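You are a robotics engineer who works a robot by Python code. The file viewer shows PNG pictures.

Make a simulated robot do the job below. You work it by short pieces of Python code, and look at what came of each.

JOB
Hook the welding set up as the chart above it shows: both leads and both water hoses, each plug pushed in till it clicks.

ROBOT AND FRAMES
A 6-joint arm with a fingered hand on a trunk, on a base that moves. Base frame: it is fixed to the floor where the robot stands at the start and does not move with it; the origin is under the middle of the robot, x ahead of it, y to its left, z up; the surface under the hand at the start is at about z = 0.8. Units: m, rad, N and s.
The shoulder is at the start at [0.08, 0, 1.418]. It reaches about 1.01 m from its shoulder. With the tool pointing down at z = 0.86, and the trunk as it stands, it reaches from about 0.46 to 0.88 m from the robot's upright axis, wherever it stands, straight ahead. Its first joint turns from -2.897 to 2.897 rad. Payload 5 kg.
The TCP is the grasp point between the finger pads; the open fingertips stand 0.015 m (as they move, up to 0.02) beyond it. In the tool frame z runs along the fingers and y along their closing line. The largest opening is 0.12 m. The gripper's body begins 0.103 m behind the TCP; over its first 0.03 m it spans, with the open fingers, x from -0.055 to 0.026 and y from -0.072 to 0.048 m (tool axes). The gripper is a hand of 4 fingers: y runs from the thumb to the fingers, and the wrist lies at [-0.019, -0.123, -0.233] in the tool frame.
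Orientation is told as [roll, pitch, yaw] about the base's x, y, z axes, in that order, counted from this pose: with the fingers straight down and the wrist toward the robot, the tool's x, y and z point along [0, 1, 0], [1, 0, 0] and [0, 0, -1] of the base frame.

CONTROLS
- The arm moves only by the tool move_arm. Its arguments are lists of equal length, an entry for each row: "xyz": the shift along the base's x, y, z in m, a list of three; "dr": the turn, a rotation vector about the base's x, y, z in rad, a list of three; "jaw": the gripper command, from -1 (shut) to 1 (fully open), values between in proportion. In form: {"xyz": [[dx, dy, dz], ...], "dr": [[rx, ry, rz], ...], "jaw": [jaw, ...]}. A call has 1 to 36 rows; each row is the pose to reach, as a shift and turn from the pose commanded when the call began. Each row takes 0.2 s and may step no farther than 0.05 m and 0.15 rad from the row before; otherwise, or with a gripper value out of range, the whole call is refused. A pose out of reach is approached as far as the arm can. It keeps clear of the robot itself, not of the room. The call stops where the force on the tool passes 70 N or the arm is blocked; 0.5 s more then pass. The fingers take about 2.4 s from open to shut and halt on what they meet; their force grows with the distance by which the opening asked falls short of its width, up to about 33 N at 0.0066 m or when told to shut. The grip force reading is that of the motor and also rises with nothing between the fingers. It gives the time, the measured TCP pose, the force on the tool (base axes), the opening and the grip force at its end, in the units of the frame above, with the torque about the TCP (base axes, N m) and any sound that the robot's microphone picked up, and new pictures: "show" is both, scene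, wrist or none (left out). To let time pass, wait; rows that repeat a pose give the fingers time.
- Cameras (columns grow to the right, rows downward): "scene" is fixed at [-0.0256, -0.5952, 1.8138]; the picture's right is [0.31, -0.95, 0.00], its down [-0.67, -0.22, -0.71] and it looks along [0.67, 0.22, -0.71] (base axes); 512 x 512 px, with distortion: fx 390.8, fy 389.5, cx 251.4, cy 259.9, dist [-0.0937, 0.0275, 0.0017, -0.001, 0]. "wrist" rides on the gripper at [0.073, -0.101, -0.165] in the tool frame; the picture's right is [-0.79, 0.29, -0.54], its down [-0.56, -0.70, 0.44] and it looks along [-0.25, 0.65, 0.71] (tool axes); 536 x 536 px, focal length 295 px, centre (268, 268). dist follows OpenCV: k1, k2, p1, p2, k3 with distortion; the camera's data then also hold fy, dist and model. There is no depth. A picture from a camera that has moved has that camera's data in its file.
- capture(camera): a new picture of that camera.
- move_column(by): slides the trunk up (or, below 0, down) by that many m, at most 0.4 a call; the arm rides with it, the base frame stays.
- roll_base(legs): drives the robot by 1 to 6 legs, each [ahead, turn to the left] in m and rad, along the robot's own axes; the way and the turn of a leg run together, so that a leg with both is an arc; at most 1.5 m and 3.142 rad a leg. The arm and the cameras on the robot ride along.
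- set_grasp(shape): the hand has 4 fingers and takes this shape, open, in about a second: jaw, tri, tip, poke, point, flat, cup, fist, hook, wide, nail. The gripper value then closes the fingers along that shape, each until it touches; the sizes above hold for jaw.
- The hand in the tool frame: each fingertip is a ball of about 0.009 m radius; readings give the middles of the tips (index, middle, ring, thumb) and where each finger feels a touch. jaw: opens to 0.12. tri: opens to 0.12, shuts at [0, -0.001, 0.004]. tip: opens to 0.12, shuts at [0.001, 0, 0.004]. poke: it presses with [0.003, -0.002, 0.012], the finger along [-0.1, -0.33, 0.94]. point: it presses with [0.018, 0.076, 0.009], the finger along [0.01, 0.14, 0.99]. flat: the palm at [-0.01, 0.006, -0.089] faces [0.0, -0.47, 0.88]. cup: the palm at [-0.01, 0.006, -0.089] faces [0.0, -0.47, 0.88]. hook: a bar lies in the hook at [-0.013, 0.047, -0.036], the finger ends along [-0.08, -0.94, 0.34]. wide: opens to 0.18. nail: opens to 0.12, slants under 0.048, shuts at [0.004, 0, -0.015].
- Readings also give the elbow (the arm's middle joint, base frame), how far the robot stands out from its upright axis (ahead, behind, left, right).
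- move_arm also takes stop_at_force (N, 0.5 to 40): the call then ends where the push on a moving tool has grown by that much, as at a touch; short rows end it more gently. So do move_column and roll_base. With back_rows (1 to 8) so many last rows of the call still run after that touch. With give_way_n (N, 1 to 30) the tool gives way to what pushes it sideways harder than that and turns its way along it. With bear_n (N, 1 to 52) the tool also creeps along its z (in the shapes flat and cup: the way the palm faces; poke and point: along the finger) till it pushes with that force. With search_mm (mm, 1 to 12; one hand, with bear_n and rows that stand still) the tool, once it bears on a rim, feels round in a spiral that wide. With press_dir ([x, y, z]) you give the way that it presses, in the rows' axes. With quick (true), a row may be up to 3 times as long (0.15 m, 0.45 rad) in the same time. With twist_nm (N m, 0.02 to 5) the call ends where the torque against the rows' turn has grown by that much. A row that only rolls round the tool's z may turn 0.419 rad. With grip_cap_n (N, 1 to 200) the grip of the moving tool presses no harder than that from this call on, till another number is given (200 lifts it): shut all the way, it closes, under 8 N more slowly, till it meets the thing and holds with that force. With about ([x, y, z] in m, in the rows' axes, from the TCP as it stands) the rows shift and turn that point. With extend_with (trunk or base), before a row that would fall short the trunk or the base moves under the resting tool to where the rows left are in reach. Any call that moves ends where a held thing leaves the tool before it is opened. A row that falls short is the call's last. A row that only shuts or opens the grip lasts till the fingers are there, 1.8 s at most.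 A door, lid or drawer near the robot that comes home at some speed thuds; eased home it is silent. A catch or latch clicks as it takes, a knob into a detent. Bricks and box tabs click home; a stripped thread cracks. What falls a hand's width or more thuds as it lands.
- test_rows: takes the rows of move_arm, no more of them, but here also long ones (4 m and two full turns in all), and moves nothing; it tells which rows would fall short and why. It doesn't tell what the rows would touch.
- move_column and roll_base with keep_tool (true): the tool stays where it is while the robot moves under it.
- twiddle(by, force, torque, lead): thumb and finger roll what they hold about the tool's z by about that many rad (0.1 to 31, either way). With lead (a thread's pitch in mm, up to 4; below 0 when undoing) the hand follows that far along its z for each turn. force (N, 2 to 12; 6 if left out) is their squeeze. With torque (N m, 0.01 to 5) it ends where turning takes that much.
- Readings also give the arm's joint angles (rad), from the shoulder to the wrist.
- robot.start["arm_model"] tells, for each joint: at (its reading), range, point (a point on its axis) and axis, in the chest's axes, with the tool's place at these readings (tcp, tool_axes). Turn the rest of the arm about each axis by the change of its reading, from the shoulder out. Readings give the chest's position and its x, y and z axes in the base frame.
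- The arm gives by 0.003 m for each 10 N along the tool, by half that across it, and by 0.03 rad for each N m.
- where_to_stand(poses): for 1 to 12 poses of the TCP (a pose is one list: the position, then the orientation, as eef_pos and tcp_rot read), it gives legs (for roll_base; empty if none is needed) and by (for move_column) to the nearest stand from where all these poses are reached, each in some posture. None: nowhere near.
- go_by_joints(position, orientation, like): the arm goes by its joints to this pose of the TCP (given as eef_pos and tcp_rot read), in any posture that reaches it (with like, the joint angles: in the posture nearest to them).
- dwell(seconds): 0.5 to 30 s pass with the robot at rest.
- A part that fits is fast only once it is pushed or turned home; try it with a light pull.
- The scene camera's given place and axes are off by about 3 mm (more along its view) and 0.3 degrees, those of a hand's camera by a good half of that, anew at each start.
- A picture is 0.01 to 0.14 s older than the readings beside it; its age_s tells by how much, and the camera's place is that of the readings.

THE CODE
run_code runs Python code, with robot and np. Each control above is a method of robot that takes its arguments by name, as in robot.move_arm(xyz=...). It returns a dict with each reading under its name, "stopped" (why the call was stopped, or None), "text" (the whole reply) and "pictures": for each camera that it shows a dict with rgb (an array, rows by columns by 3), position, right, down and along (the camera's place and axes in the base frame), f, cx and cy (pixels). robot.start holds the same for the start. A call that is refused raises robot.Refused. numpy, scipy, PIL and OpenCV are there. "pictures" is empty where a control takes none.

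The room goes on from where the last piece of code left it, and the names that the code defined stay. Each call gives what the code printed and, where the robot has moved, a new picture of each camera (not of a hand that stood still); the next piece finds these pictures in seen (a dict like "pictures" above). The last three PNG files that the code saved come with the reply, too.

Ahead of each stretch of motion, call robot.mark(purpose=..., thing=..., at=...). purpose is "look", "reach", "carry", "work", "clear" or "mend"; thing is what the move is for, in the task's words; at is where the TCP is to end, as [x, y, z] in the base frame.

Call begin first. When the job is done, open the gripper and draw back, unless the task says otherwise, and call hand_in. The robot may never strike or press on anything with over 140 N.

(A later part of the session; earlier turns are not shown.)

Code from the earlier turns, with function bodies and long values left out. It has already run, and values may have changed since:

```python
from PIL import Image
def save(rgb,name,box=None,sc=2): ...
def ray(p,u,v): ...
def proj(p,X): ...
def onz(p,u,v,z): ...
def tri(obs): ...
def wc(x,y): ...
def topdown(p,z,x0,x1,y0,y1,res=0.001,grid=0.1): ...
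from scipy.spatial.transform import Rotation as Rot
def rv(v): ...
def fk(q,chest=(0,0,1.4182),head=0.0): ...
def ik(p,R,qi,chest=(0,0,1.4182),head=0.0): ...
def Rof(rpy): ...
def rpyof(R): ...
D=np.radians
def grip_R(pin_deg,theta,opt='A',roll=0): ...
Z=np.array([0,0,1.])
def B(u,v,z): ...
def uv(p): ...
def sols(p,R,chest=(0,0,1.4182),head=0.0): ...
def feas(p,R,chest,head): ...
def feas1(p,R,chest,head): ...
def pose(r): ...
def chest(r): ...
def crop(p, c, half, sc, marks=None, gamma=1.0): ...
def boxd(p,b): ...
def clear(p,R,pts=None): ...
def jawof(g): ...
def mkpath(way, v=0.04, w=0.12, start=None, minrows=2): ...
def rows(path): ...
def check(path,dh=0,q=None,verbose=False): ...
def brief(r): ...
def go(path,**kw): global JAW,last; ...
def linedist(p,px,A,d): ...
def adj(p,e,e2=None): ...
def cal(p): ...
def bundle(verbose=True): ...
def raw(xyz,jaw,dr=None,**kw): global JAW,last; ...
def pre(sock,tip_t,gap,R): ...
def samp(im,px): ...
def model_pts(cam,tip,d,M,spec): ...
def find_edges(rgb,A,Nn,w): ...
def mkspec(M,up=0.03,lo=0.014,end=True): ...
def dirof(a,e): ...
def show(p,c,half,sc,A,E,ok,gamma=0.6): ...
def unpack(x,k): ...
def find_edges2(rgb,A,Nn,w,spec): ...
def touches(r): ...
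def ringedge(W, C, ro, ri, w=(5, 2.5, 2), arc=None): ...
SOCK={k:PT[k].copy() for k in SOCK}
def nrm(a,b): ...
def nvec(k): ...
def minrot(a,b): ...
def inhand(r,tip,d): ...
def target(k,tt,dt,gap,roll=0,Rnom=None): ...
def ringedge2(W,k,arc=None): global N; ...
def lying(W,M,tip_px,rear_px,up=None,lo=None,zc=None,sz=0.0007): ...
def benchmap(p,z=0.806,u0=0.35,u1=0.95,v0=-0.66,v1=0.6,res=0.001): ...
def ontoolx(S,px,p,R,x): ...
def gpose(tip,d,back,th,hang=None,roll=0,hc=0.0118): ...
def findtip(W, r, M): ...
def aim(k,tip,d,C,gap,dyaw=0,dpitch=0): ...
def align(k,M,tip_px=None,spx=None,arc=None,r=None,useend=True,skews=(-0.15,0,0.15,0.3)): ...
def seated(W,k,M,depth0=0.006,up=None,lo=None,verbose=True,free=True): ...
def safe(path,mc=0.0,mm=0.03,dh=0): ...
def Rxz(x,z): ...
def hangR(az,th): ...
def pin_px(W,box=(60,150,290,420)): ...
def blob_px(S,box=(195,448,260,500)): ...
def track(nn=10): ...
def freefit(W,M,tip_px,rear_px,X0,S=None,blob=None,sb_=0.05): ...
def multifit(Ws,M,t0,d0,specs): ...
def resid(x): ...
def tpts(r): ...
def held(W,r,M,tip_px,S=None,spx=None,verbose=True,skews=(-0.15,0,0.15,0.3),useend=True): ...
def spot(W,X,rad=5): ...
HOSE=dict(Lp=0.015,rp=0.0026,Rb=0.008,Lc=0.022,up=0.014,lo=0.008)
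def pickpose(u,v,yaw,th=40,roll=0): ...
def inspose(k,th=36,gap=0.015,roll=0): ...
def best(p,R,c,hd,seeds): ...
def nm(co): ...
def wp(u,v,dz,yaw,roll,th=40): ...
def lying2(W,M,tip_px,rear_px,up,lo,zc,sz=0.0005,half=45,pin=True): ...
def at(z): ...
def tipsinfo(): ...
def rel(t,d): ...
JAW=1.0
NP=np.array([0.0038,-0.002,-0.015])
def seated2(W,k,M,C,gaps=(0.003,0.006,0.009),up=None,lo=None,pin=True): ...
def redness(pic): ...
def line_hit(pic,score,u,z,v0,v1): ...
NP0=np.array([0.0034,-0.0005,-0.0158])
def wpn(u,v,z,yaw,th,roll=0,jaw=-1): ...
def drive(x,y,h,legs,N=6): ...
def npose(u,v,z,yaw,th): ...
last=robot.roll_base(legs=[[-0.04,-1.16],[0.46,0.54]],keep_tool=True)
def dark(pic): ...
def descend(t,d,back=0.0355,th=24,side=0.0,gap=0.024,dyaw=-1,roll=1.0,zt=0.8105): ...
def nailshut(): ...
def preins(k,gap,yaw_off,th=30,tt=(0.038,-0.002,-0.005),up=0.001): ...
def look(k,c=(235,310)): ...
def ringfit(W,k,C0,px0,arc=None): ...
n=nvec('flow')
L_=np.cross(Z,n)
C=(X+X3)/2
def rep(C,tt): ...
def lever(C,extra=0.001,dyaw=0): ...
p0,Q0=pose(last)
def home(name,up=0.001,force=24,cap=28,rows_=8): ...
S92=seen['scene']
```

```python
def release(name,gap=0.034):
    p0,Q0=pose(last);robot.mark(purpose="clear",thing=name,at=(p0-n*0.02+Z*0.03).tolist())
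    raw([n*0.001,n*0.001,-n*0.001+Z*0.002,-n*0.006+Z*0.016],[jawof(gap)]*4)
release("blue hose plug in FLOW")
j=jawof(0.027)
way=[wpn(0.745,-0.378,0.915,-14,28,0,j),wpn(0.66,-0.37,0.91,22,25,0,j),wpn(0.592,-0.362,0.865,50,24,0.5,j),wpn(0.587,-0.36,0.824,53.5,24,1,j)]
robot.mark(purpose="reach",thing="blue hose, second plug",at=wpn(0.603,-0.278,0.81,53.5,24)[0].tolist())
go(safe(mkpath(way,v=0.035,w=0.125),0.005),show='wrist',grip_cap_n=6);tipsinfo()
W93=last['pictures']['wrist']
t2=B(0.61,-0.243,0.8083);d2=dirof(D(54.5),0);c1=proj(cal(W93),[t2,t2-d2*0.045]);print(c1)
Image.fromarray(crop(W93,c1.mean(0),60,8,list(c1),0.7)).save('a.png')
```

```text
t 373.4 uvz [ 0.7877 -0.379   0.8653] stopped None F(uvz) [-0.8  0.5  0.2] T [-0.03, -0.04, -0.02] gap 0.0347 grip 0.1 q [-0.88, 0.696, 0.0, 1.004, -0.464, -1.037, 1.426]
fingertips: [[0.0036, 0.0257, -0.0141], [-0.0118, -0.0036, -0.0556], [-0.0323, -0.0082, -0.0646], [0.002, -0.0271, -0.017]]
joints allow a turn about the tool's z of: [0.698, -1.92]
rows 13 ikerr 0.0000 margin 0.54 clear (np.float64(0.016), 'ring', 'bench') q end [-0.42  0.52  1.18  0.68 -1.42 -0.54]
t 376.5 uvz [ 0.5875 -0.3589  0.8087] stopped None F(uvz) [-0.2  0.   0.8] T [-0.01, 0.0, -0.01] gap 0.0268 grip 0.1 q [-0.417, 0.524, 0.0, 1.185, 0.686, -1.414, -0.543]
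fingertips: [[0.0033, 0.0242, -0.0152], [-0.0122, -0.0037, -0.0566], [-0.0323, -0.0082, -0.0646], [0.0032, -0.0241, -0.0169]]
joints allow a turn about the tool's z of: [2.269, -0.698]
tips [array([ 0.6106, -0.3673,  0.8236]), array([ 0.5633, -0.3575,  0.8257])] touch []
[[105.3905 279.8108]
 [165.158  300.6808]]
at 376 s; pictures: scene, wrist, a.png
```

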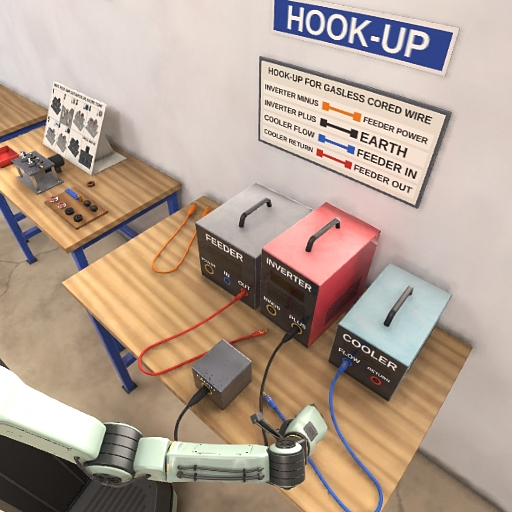

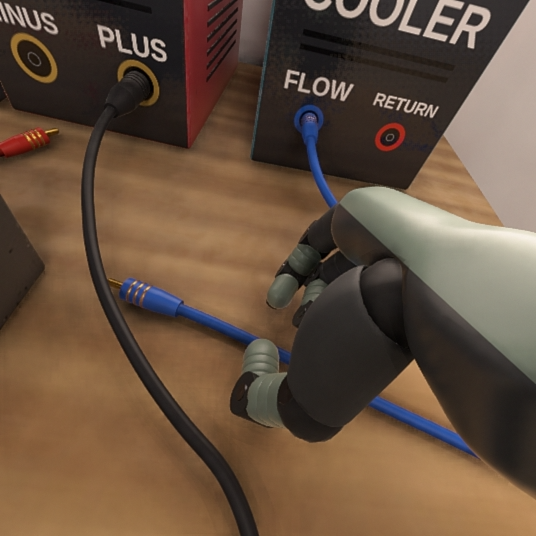

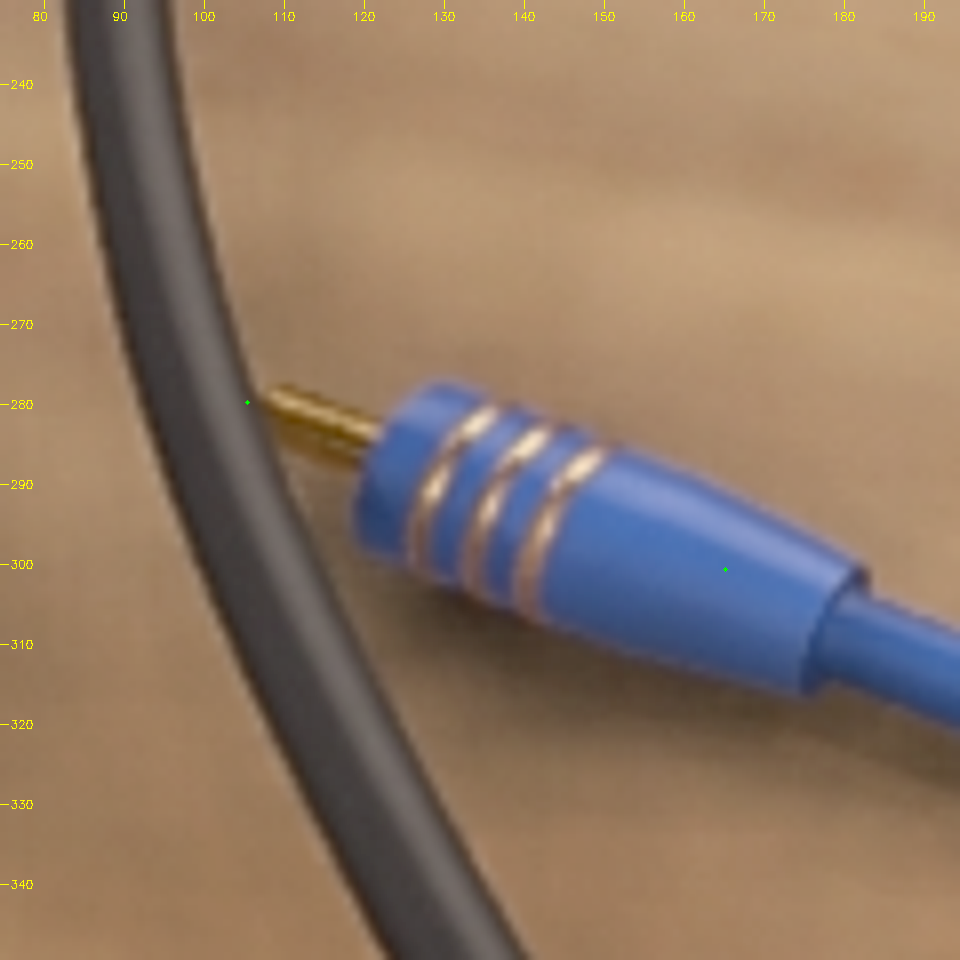

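```python
t2,d2,im=lying2(W93,HOSE,(105.5,280),(179,308.5),0.02,0.02,0.8083);rel(t2,d2)
yaw=np.degrees(np.arctan2(d2[1],d2[0]));dh_=dirof(D(yaw),0)
def along(back,z): 
    g=uv(t2-dh_*back);return wpn(g[0],g[1],z,yaw-1,24,1,j)
go(safe(mkpath([along(0.095,0.8165),along(0.0355,0.8155)],v=0.014,w=0.1),0.0),show='wrist');tipsinfo()
W94=last['pictures']['wrist'];c1=proj(cal(W94),[t2,t2-d2*0.045])
Image.fromarray(crop(W94,(250,330),70,7,list(c1),0.7)).save('a.png')
```

```text
tip uvz [ 0.6098 -0.2443  0.8082] yaw 51.7 pitch 0.1 | rough yaw 52.4
back 0.1190 side -0.0312 up 0.0156
back 0.1212 side 0.0171 up 0.0177
back 0.1201 side -0.0070 up 0.0166
rows 8 ikerr 0.0000 margin 0.60 clear (np.float64(0.008), 'ring', 'bench') q end [-0.54  0.36  1.42  0.62 -1.37 -0.36]
t 378.6 uvz [ 0.6025 -0.2751  0.7999] stopped None F(uvz) [ 0.6 -0.2 -0.3] T [0.03, 0.02, 0.02] gap 0.0268 grip 0.1 q [-0.545, 0.368, 0.0, 1.412, 0.618, -1.379, -0.361]
fingertips: [[0.0033, 0.0242, -0.0152], [-0.0122, -0.0037, -0.0566], [-0.0323, -0.0082, -0.0646], [0.0032, -0.0241, -0.0169]]
joints allow a turn about the tool's z of: [2.443, -1.047]
tips [array([ 0.6254, -0.2844,  0.8146]), array([ 0.5786, -0.2728,  0.8172])] touch []
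at 379 s; pictures: scene, wrist, a.png
```

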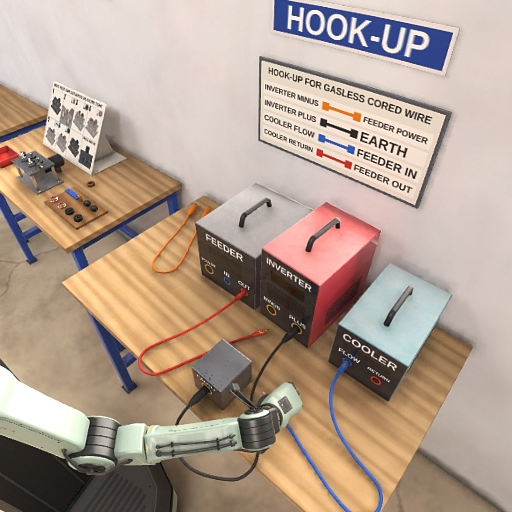

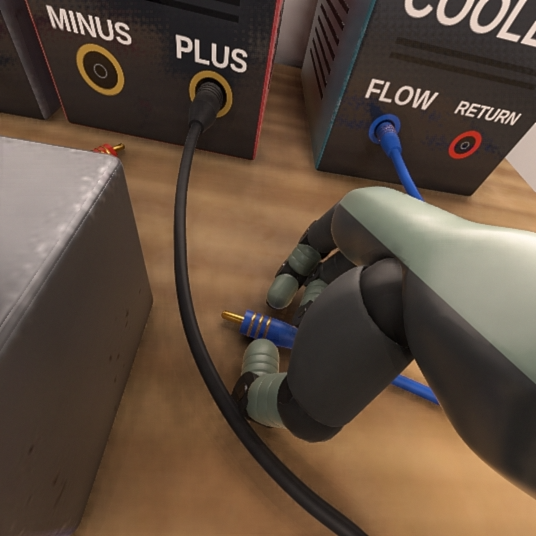

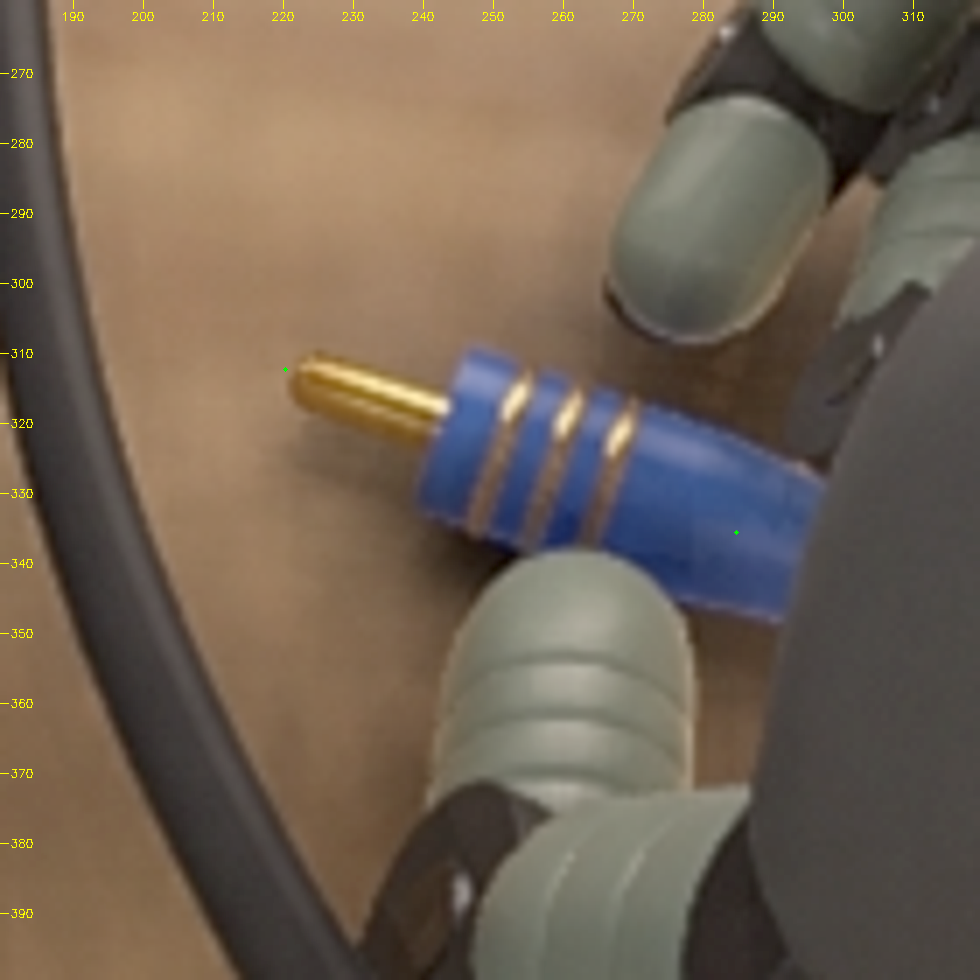

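```python
t2,d2,im=lying2(W94,HOSE,(221.2,313),(295,339),0.02,0.012,0.8083);rel(t2,d2)
yaw=np.degrees(np.arctan2(d2[1],d2[0]));dh_=dirof(D(yaw),0)
p0,Q0=pose(last);g=t2-dh_*0.0355;g[2]=0.8105;Rg=grip_R(yaw-1,24,'A',0.3);d_=g-Rg@NP0-p0;h_=np.r_[d_[:2],0];w_=Rot.from_matrix(Rg@Q0.T).as_rotvec();print(uv(d_))
raw([h_+Z*b for b in(d_[2]+0.002,d_[2],d_[2]-0.001,d_[2]-0.002,d_[2]-0.003)],JAW,dr=[w_]*5,stop_at_force=3.5);tipsinfo();rel(t2,d2)
nailshut()
pi_=preins('in',0.014,-4,tt=(0.038,-0.004,-0.003))
wayIN=[wpn(0.655,-0.285,0.835,50,24),wpn(0.695,-0.265,0.885,50,25),wpn(0.70,-0.15,0.898,46,26),wpn(0.705,-0.02,0.898,28,28),wpn(0.725,0.065,0.885,-6,30),pi_]
p0,Q0=pose(last);check(mkpath(wayIN,v=0.026,w=0.1,start=(p0+Z*0.008,Q0)),verbose=True)
```

```text
tip uvz [ 0.6091 -0.2451  0.8084] yaw 52.2 pitch 0.0 | rough yaw 52.1
back 0.0342 side -0.0252 up 0.0062
back 0.0341 side 0.0231 up 0.0088
back 0.0342 side -0.0011 up 0.0075
[-0.0006 -0.0014 -0.0052]
t 380.1 uvz [ 0.6036 -0.2767  0.7944] stopped stopped in row 5: the force on the tool changed by as much as was asked; the commanded pose now lies on the row's line, as far along as the tool got F(uvz) [ 0.1 -0.5 -0.1] T [-0.01, 0.05, -0.02] gap 0.027 grip 0.0 q [-0.539, 0.36, 0.0, 1.401, 0.634, -1.349, -0.38]
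fingertips: [[0.0033, 0.0242, -0.0152], [-0.012, -0.0046, -0.0546], [-0.0323, -0.0082, -0.0646], [0.0032, -0.0241, -0.0169]]
touch: [-, [-0.0155, 0.0016, -0.0268], -, -]
joints allow a turn about the tool's z of: [2.443, -1.047]
stopped in row 5: the force on the tool changed by as much as was asked; the commanded pose now lies on the row's line, as far along as the tool got
tips [array([ 0.6262, -0.2861,  0.8096]), array([ 0.5794, -0.2743,  0.8112])] touch [array([ 0.5987, -0.3014,  0.8125])]
back 0.0357 side -0.0264 up 0.0012
back 0.0354 side 0.0219 up 0.0028
back 0.0356 side -0.0022 up 0.0020
t 382.0 uvz [ 0.6034 -0.2768  0.7942] stopped None F(uvz) [ 0.2 -0.6  1.3] T [-0.02, 0.04, 0.0] gap 0.0102 grip 3.2 q [-0.538, 0.358, 0.0, 1.401, 0.635, -1.349, -0.38]
mean force: [-0.48, -0.15, 1.85]
fingertips: [[0.0054, 0.0131, -0.0137], [-0.0114, -0.0047, -0.0609], [-0.0327, -0.0081, -0.0707], [0.0028, -0.0179, -0.0178]]
touch: [[0.0057, 0.0065, -0.0131], -, -, [0.0016, -0.0095, -0.0124]]
joints allow a turn about the tool's z of: [2.443, -1.047]
tips [array([ 0.6159, -0.2809,  0.8089]), array([ 0.5849, -0.2768,  0.8116])] touch [array([ 0.6096, -0.2787,  0.8085]), array([ 0.5933, -0.2779,  0.8062])]
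[ 0.617 -0.28   0.804] [-0.55  0.39  1.38  0.63 -1.35 -0.36] 0.0 (np.float64(0.013), 'ring', 'bench')
[ 0.642 -0.284  0.812] [-0.58  0.44  1.32  0.62 -1.32 -0.34] 0.0 (np.float64(0.02), 'ring', 'bench')
[ 0.661 -0.28   0.823] [-0.61  0.48  1.3   0.6  -1.31 -0.3 ] 0.0 (np.float64(0.031), 'ring', 'bench')
[ 0.677 -0.272  0.844] [-0.63  0.5   1.31  0.59 -1.33 -0.26] 0.0 (np.float64(0.053), 'ring', 'bench')
[ 0.691 -0.265  0.865] [-0.66  0.53  1.33  0.58 -1.36 -0.21] 0.0 (np.float64(0.064), 'thm', 'earth')
[ 0.702 -0.255  0.872] [-0.68  0.54  1.33  0.57 -1.35 -0.17] 0.0 (np.float64(0.061), 'idx', 'inv')
[ 0.706 -0.235  0.876] [-0.71  0.51  1.39  0.54 -1.35 -0.12] 0.0 (np.float64(0.05), 'thb', 'earth')
[ 0.705 -0.207  0.88 ] [-0.76  0.47  1.47  0.51 -1.36 -0.05] 0.0 (np.float64(0.034), 'thb', 'earth')
[ 0.703 -0.176  0.882] [-0.8   0.42  1.55  0.48 -1.36  0.02] 0.0 (np.float64(0.028), 'thb', 'earth')
[ 0.702 -0.148  0.882] [-0.85  0.38  1.61  0.44 -1.36  0.09] 0.0 (np.float64(0.028), 'thb', 'earth')
[ 0.703 -0.122  0.882] [-0.91  0.34  1.67  0.37 -1.33  0.2 ] 0.0 (np.float64(0.028), 'thb', 'earth')
[ 0.703 -0.094  0.882] [-0.98  0.3   1.73  0.29 -1.31  0.32] 0.0 (np.float64(0.028), 'thb', 'earth')
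[ 0.704 -0.067  0.882] [-1.05  0.27  1.77  0.21 -1.29  0.44] 0.0 (np.float64(0.03), 'thb', 'earth')
[ 0.705 -0.042  0.882] [-1.12  0.25  1.8   0.12 -1.28  0.57] 0.0 (np.float64(0.043), 'palm2', 'earth')
[ 0.707 -0.021  0.882] [-1.19  0.24  1.82  0.03 -1.27  0.69] 0.0 (np.float64(0.044), 'palm2', 'earth')
[ 0.71  -0.003  0.882] [-1.26  0.23  1.83 -0.09 -1.27  0.84] 0.0 (np.float64(0.049), 'palm2', 'earth')
[0.712 0.014 0.881] [-1.33  0.23  1.82 -0.21 -1.28  1.  ] 0.0 (np.float64(0.058), 'palm2', 'earth')
[0.714 0.031 0.879] [-1.4   0.24  1.8  -0.33 -1.31  1.15] 0.0 (np.float64(0.064), 'idx', 'feeder')
[0.717 0.045 0.877] [-1.47  0.25  1.77 -0.44 -1.34  1.3 ] 0.0 (np.float64(0.066), 'idx', 'feeder')
[0.721 0.056 0.874] [-1.53  0.28  1.72 -0.53 -1.38  1.44] 0.0 (np.float64(0.066), 'idx', 'feeder')
[0.727 0.064 0.871] [-1.57  0.31  1.66 -0.6  -1.42  1.57] 0.0 (np.float64(0.065), 'idx', 'feeder')
[0.735 0.068 0.867] [-1.6   0.36  1.58 -0.66 -1.46  1.69] 0.0 (np.float64(0.062), 'idx', 'feeder')
[0.743 0.072 0.86 ] [-1.62  0.41  1.48 -0.72 -1.5   1.8 ] 0.0 (np.float64(0.059), 'idx', 'feeder')
[0.751 0.076 0.852] [-1.64  0.46  1.37 -0.76 -1.53  1.93] 0.0 (np.float64(0.055), 'idx', 'feeder')
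[0.757 0.078 0.844] [-1.66  0.51  1.27 -0.78 -1.55  2.03] 0.0 (np.float64(0.047), 'cam', 'feeder')
[0.76 0.08 0.84] [-1.66  0.54  1.21 -0.79 -1.56  2.08] 0.0 (np.float64(0.04), 'cam', 'feeder')
rows 26 ikerr 0.0000 margin 0.45 jump 0.16 clear (np.float64(0.013), 'ring', 'bench') q end [-1.66  0.54  1.21 -0.79 -1.56  2.08]
at 382 s; pictures: scene, wrist
```

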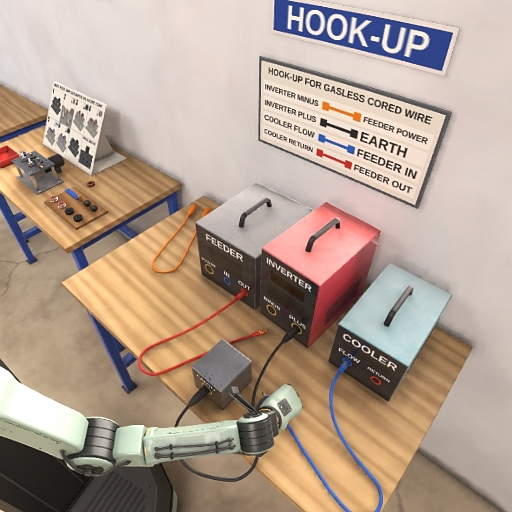

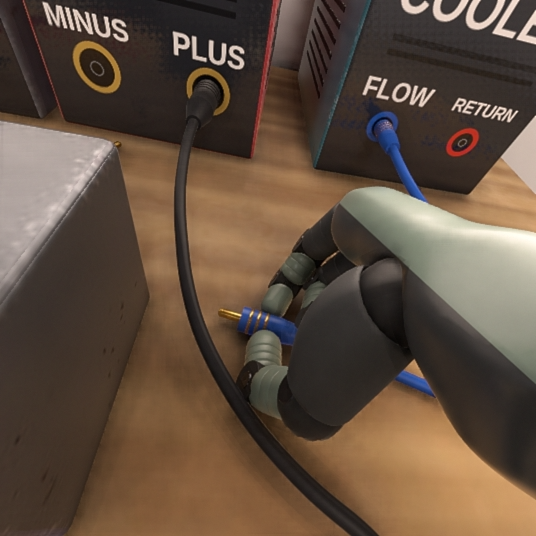

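```python
robot.mark(purpose="carry",thing="blue hose plug to FEEDER IN",at=pi_[0].tolist())
p0,Q0=pose(last);g=uv(p0+Q0@NP0)
path=safe(mkpath([wpn(g[0]+0.01,g[1]-0.003,g[2]+0.010,51,24)]+wayIN,v=0.026,w=0.1),0.003)
go(path,show='both',grip_cap_n=12);tipsinfo();look('in',(228,308))
W95=last['pictures']['wrist'];S95=last['pictures']['scene']
```

```text
rows 26 ikerr 0.0000 margin 0.45 clear (np.float64(0.012), 'ring', 'bench') q end [-1.66  0.54  1.21 -0.79 -1.56  2.08]
t 387.7 uvz [0.7594 0.0805 0.8417] stopped None F(uvz) [-1.1 -1.  -0.2] T [-0.02, 0.04, 0.12] gap 0.0072 grip 11.6 q [-1.663, 0.532, 0.0, 1.218, -0.791, -1.559, 2.072]
fingertips: [[0.006, 0.0115, -0.0141], [-0.0111, -0.0029, -0.07], [-0.0327, -0.0041, -0.0783], [0.0013, -0.0165, -0.016]]
touch: [[0.0017, 0.0061, -0.0115], -, -, [0.007, -0.0113, -0.0092]]
joints allow a turn about the tool's z of: [1.047, -4.712]
tips [array([0.757 , 0.0692, 0.8569]), array([0.7532, 0.0973, 0.8562])] touch [array([0.7548, 0.0747, 0.8525]), array([0.7613, 0.0918, 0.8531])]
at 388 s; pictures: scene, wrist, a.png
```

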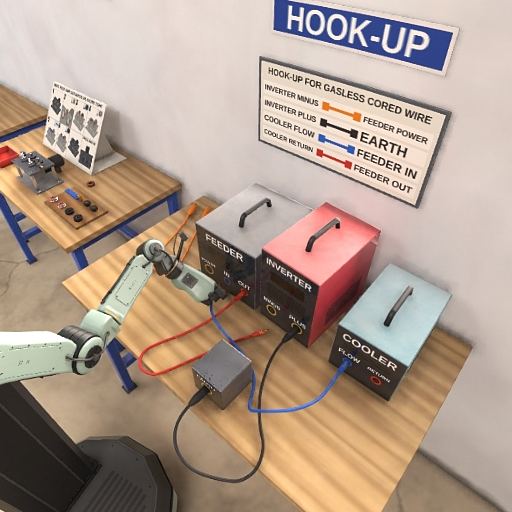

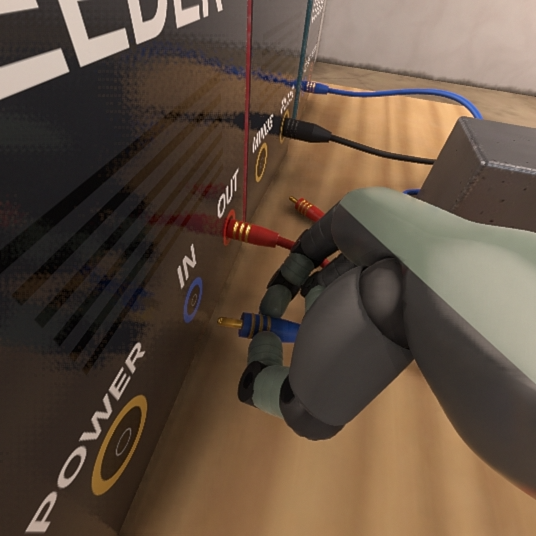

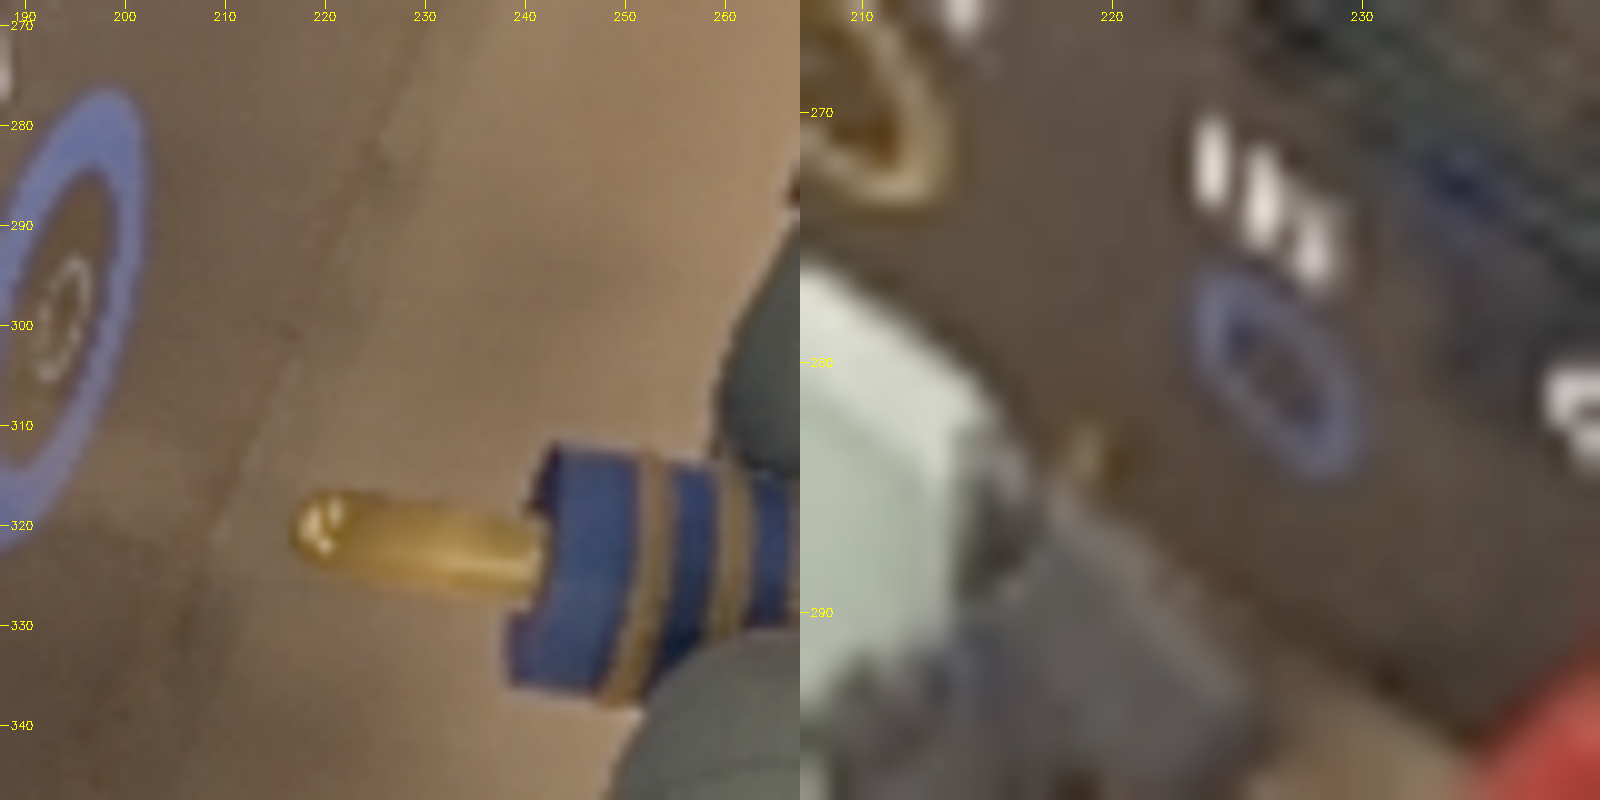

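```python
def measure(k,M,tpx,spx,hpx,shpx=None,arc=None):
    global n,L_
    W=last['pictures']['wrist'];S=last['pictures']['scene'];n=nvec(k);L_=np.cross(Z,n)
    px,sc_,C,im2=ringfit(W,k,SOCK[k],hpx,arc);print('ring',px,sc_,uv(C))
    if shpx is not None:
        C,e=tri([(cal(W),*px),(cal(S),*shpx)]);print('ring tri',uv(C),e)
    tip,d,im=held(W,last,M,tpx,skews=(-0.3,-0.15,0,0.15))
    p,R=pose(last);tm=p+R@np.mean(tpts(last),0);o,rr=ray(cal(W),*tpx)
    # tip on the ray, so that the axis passes the touch points
    from scipy.optimize import minimize_scalar
    def off(s): 
        w_=tm-(o+rr*s);return np.linalg.norm(w_-(w_@d)*d)
    s_=minimize_scalar(off,bounds=(0.12,0.25),method='bounded').x;tT=o+rr*s_
    ests=[('size',o+rr*((tip-o)@rr)),('touch',tT)]
    if spx is not None:
        X=tri([(cal(W),*tpx),(cal(S),*spx)])[0];ests.append(('scene',o+rr*((X-o)@rr)))
    for nm_,t_ in ests:
        e=t_-C;print(nm_,'along %.4f left %.4f up %.4f'%(e@n,e@L_,e@Z),proj(cal(S),t_)[0].round(1))
    print('yaw err %.1f pitch %.1f'%(np.degrees(np.arctan2(d@L_,d@n)),np.degrees(np.arcsin(d[2]))),'ring in scene',proj(cal(S),C)[0].round(1))
    Image.fromarray(np.hstack([im,im2])).save('a.png')
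    return dict(ests),d,C
ests,d,C=measure('in',HOSE,(216.7,320.2),(219.8,282.7),(193.6,299.3),(226.5,280.5))
```

```text
ring [193.2318 299.2984] 1.0035143922079004 [0.8058 0.0826 0.8607]
ring tri [0.8059 0.0821 0.8596] [0.0003, 0.0003]
tip uvz [0.7879 0.088  0.8524] yaw -15.3 pitch 3.8 | in hand: theta 26.2 skew -11.1 grip at 0.0301 axis outward of tip centres 0.0064 y off 0.0002 cost 9.0
size along -0.0177 left 0.0064 up -0.0073 [221.5 284. ]
touch along -0.0181 left 0.0074 up -0.0056 [221.2 283.6]
scene along -0.0194 left 0.0102 up -0.0007 [220.2 282.4]
yaw err 7.7 pitch 3.8 ring in scene [226.6 280.4]
at 388 s; pictures: a.png
```

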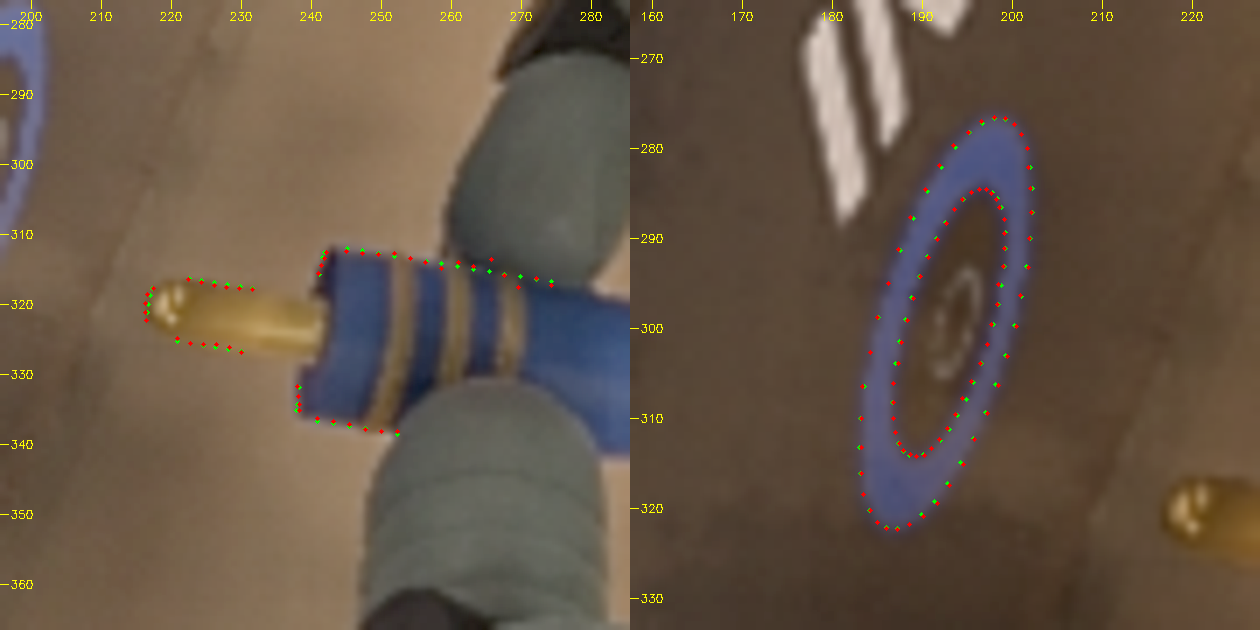

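```python
tip=ests['scene']*0.65+ests['touch']*0.35;tt,dt=inhand(last,tip,d)
p0,Q0=pose(last)
go(safe(mkpath([(C-n*0.005+Z*0.0005-Q0@tt,Q0,-1)],v=0.008,w=0.05),0.004),show='both');tipsinfo()
e=rep(C,tt);look('in',(228,312))
```

```text
rows 4 ikerr 0.0000 margin 0.45 clear (np.float64(0.028), 'cam', 'feeder') q end [-1.64  0.56  1.18 -0.79 -1.53  2.06]
t 388.9 uvz [0.7744 0.0714 0.8441] stopped None F(uvz) [-2.  -1.3  0.4] T [-0.03, 0.04, 0.07] gap 0.0077 grip 12.2 q [-1.641, 0.567, 0.0, 1.166, -0.785, -1.531, 2.066]
fingertips: [[0.0063, 0.011, -0.0153], [-0.0111, -0.0029, -0.07], [-0.0327, -0.0041, -0.0783], [0.0029, -0.0169, -0.0158]]
touch: [[0.003, 0.0055, -0.0119], -, -, [0.0069, -0.011, -0.0099]]
joints allow a turn about the tool's z of: [1.047, -4.712]
tips [array([0.7718, 0.0605, 0.8605]), array([0.7698, 0.0885, 0.8592])] touch [array([0.7709, 0.066 , 0.8559]), array([0.7759, 0.0823, 0.8561])]
predicted: along -0.0041 left -0.0002 up -0.0000 px [[216.8, 320.2], [210.5, 318.9]] [[225.8, 281.2], [226.6, 280.4]]
at 389 s; pictures: scene, wrist, a.png
```

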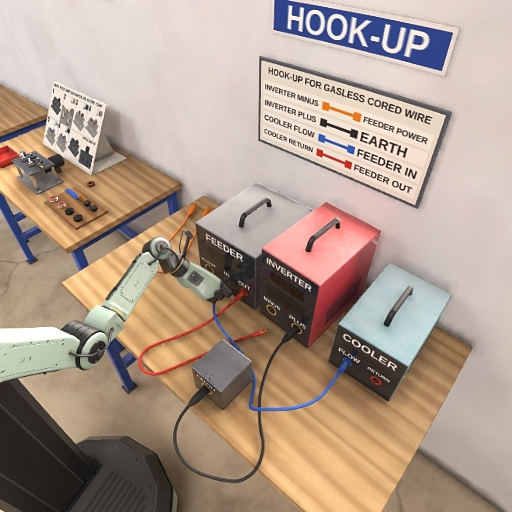

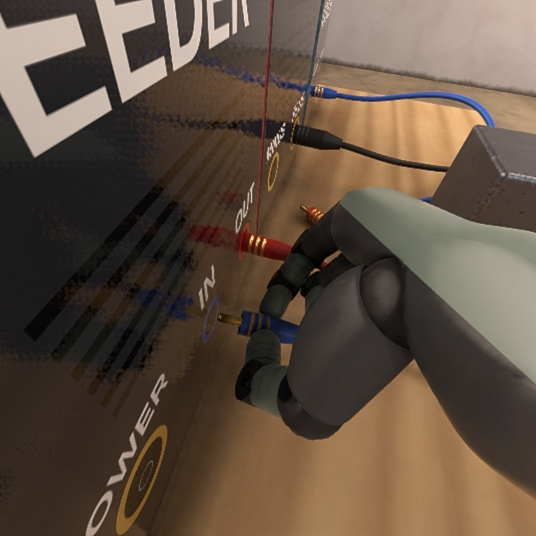

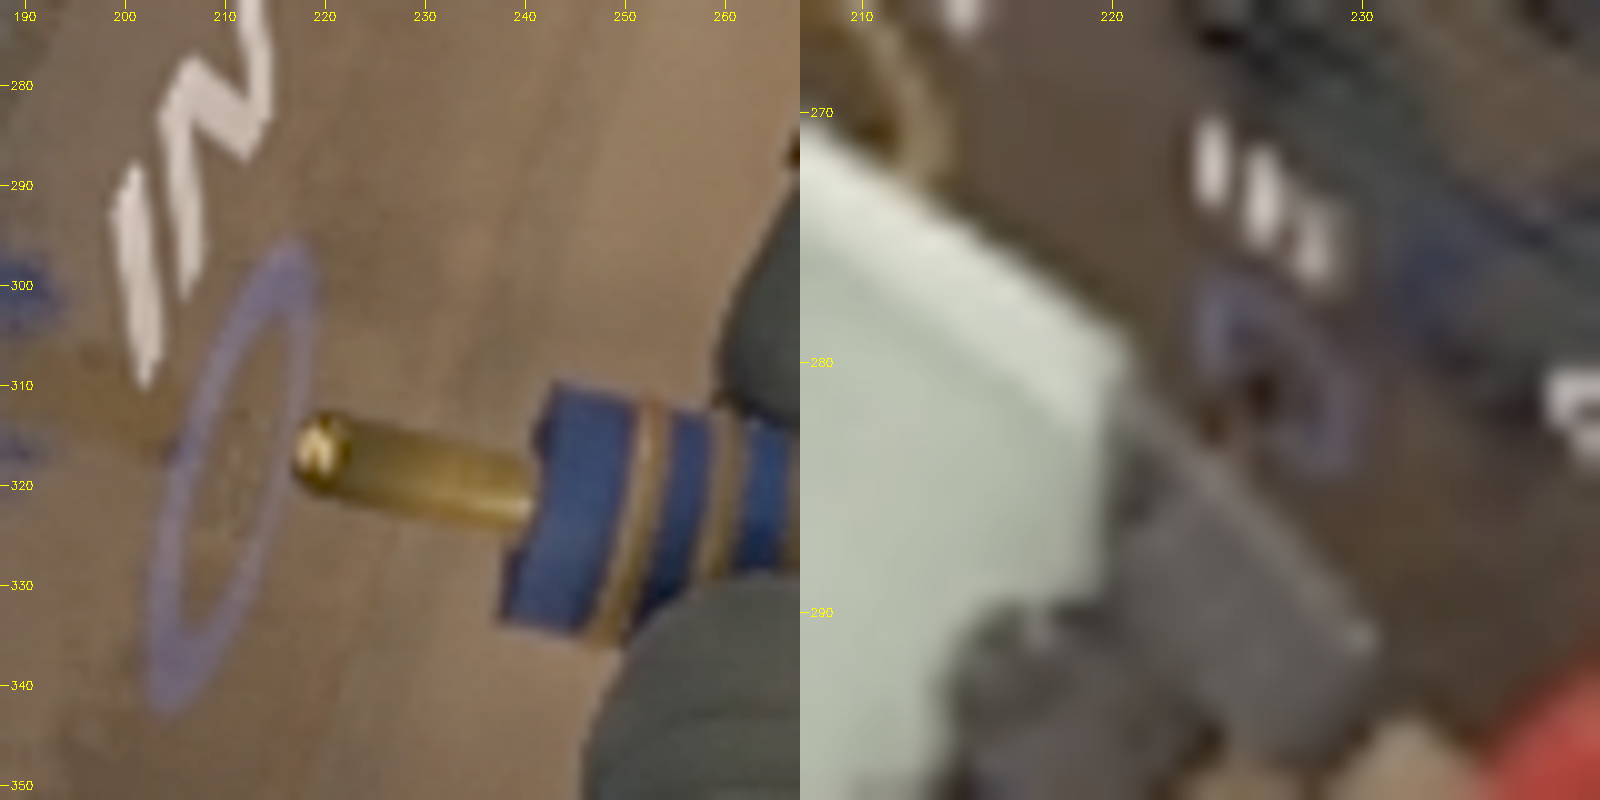

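```python
robot.mark(purpose="work",thing="blue hose plug into FEEDER IN",at=(pose(last)[0]+n*0.02+Z*0.005).tolist())
p0,Q0=pose(last);cr=L_*0.0024-Z*0.0007
raw([cr*0.7+n*0.0005]+[cr+n*a for a in(0.0015,0.003,0.0043,0.0055,0.0065,0.0075,0.0085)],-1,stop_at_force=2.8,show='both');tipsinfo()
print('moved',uv(pose(last)[0]-p0));look('in',(238,316));print(proj(cal(last['pictures']['wrist']),C))
```

```text
t 391.3 uvz [0.7805 0.0727 0.8432] stopped stopped in row 8: the force on the tool changed by as much as was asked; the commanded pose now lies on the row's line, as far along as the tool got F(uvz) [-1.9 -1.2  1.1] T [-0.05, 0.03, 0.12] gap 0.0078 grip 11.5 q [-1.639, 0.586, 0.0, 1.131, -0.785, -1.517, 2.077]
fingertips: [[0.0063, 0.011, -0.0153], [-0.0111, -0.0029, -0.07], [-0.0327, -0.0041, -0.0783], [0.0029, -0.0169, -0.0158]]
touch: [[0.0036, 0.0061, -0.0111], -, -, [0.0078, -0.0107, -0.0084]]
joints allow a turn about the tool's z of: [1.047, -4.712]
stopped in row 8: the force on the tool changed by as much as was asked; the commanded pose now lies on the row's line, as far along as the tool got
tips [array([0.7779, 0.0618, 0.8596]), array([0.7758, 0.0898, 0.8583])] touch [array([0.7778, 0.0667, 0.8546]), array([0.7835, 0.0833, 0.8544])]
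moved [ 0.0061  0.0013 -0.0009]
[[220.5103 318.157 ]]
at 391 s; pictures: scene, wrist, a.png
```

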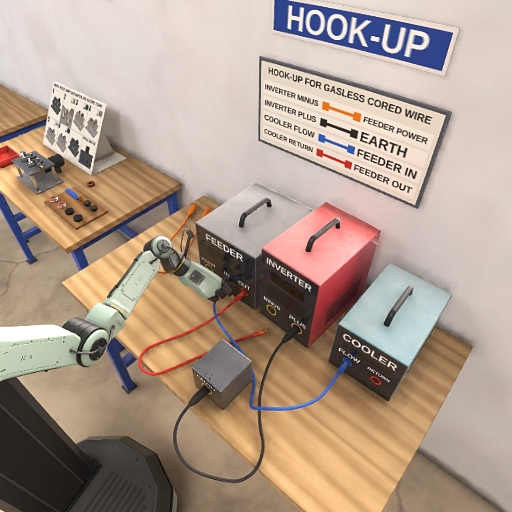

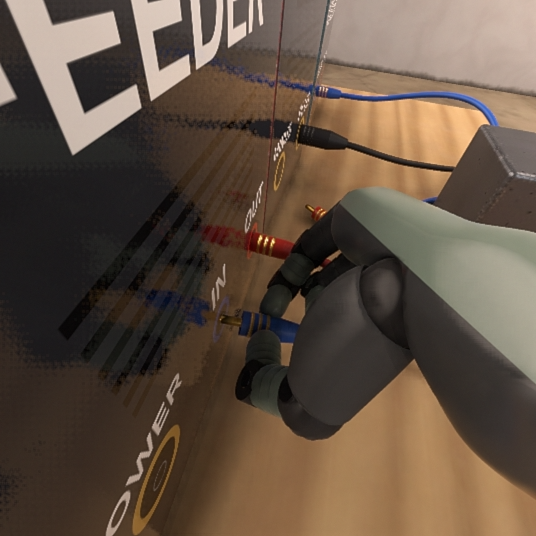

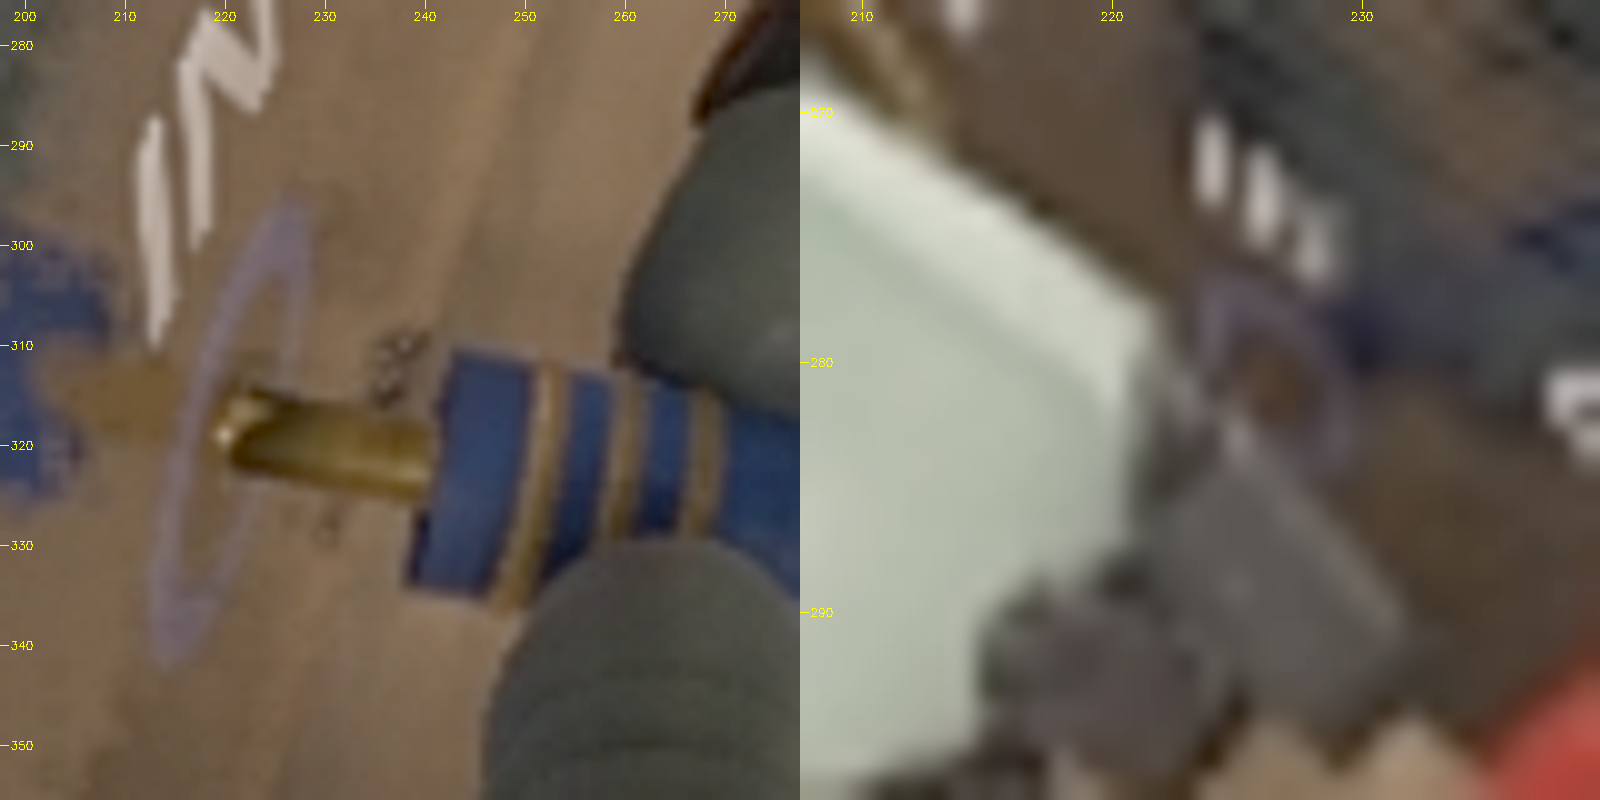

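```python
p0,Q0=pose(last);tgt=L_*0.007+Z*0.0055+n*0.001
fr=[0,0.15,0.4,0.7,1,1]
raw([tgt*a+n*0.001 for a in fr],-1,bear_n=6,press_dir=n.tolist(),show='both');tipsinfo()
print('moved',uv(pose(last)[0]-p0));look('in',(242,318));print(proj(cal(last['pictures']['wrist']),[C,C-n*0.03]))
p,R=pose(last);print('cam',uv(p+R@np.array([0.073,-0.101,-0.165])))
```

```text
t 392.8 uvz [0.7826 0.0766 0.8478] stopped None F(uvz) [-2.9 -6.1 -0.9] T [0.01, 0.01, 0.03] gap 0.0077 grip 12.0 q [-1.646, 0.6, 0.0, 1.121, -0.787, -1.527, 2.082]
fingertips: [[0.0043, 0.012, -0.0135], [-0.0111, -0.0029, -0.07], [-0.0327, -0.0041, -0.0783], [0.0028, -0.0162, -0.0167]]
touch: [[0.0016, 0.0058, -0.0116], -, -, [0.0069, -0.0085, -0.0096]]
joints allow a turn about the tool's z of: [1.047, -4.712]
tips [array([0.779 , 0.0648, 0.8617]), array([0.7774, 0.0931, 0.8636])] touch [array([0.7779, 0.0711, 0.8587]), array([0.7842, 0.0851, 0.8595])]
moved [0.0021 0.004  0.0046]
[[226.914  318.0697]
 [271.8473 329.0735]]
cam [0.7682 0.1788 1.027 ]
at 393 s; pictures: scene, wrist, a.png
```

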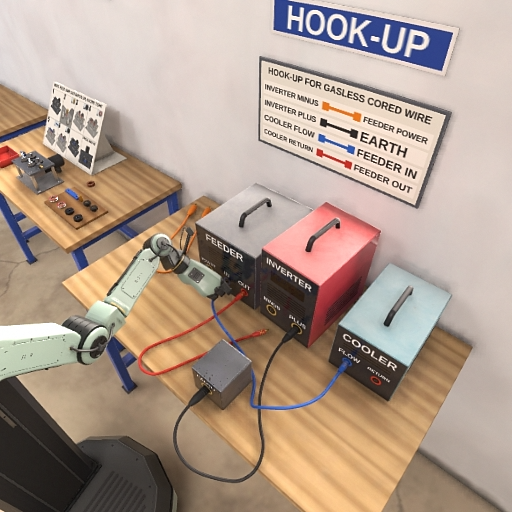

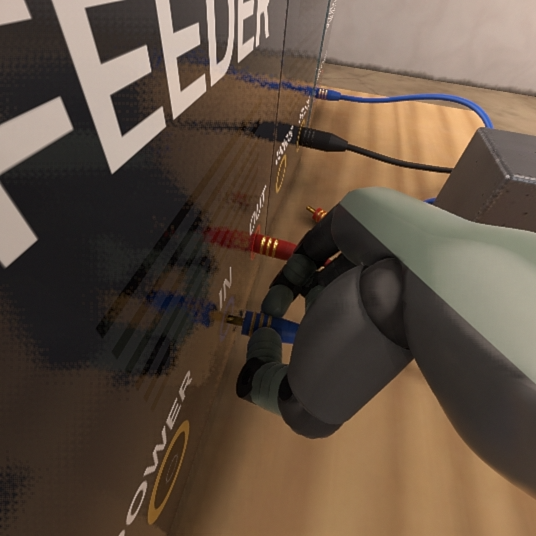

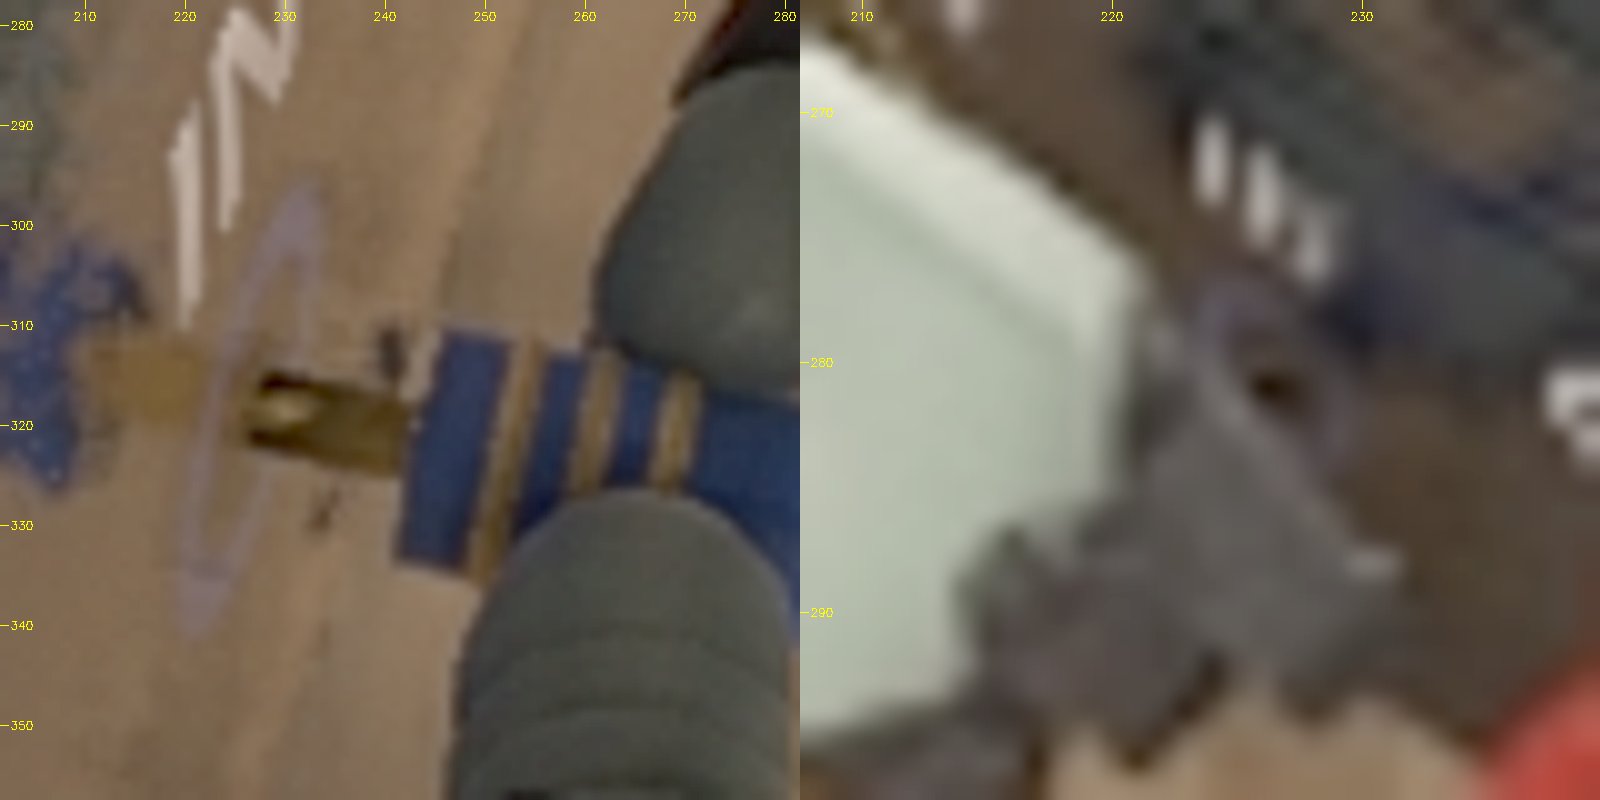

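```python
p0,Q0=pose(last);w_=Z*D(2.5)-L_*D(2.0);piv=p0+Q0@NP
d_=(np.eye(3)-rv(w_))@(piv-p0)+L_*0.0012+Z*0.0008;print('theta after',np.degrees(np.arcsin((rv(w_)@Q0)[2,0])))
fr=[0.4,0.8,1,1,1,1,1]
raw([d_*a for a in fr],-1,dr=[w_*a for a in fr],bear_n=15,press_dir=n.tolist(),grip_cap_n=22,show='both');tipsinfo()
print('moved',uv(pose(last)[0]-p0));look('in',(250,318));print(proj(cal(last['pictures']['wrist']),[C,C-n*0.03]))
p,R=pose(last);print('cam',uv(p+R@np.array([0.073,-0.101,-0.165])))
```

```text
theta after 31.963683989950876
t 394.5 uvz [0.7903 0.0788 0.8496] stopped None F(uvz) [-13.5  -6.3   0.6] T [-0.02, -0.13, 0.0] gap 0.0064 grip 21.9 q [-1.641, 0.588, 0.0, 1.129, -0.787, -1.473, 2.075]
mean force: [-11.22, -1.08, 1.02]
fingertips: [[0.0039, 0.0132, -0.0144], [-0.0111, -0.0029, -0.07], [-0.0327, -0.0041, -0.0783], [0.001, -0.0145, -0.0173]]
touch: [[0.003, 0.0067, -0.009], -, -, [0.0011, -0.0078, -0.01]]
joints allow a turn about the tool's z of: [1.047, -4.712]
tips [array([0.7858, 0.0656, 0.8638]), array([0.7821, 0.0934, 0.8648])] touch [array([0.788 , 0.0721, 0.8588]), array([0.786 , 0.0867, 0.8587])]
moved [0.0077 0.0022 0.0018]
[[241.0423 320.7349]
 [285.3051 332.3719]]
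cam [0.7657 0.1795 1.0285]
at 394 s; pictures: scene, wrist, a.png
```

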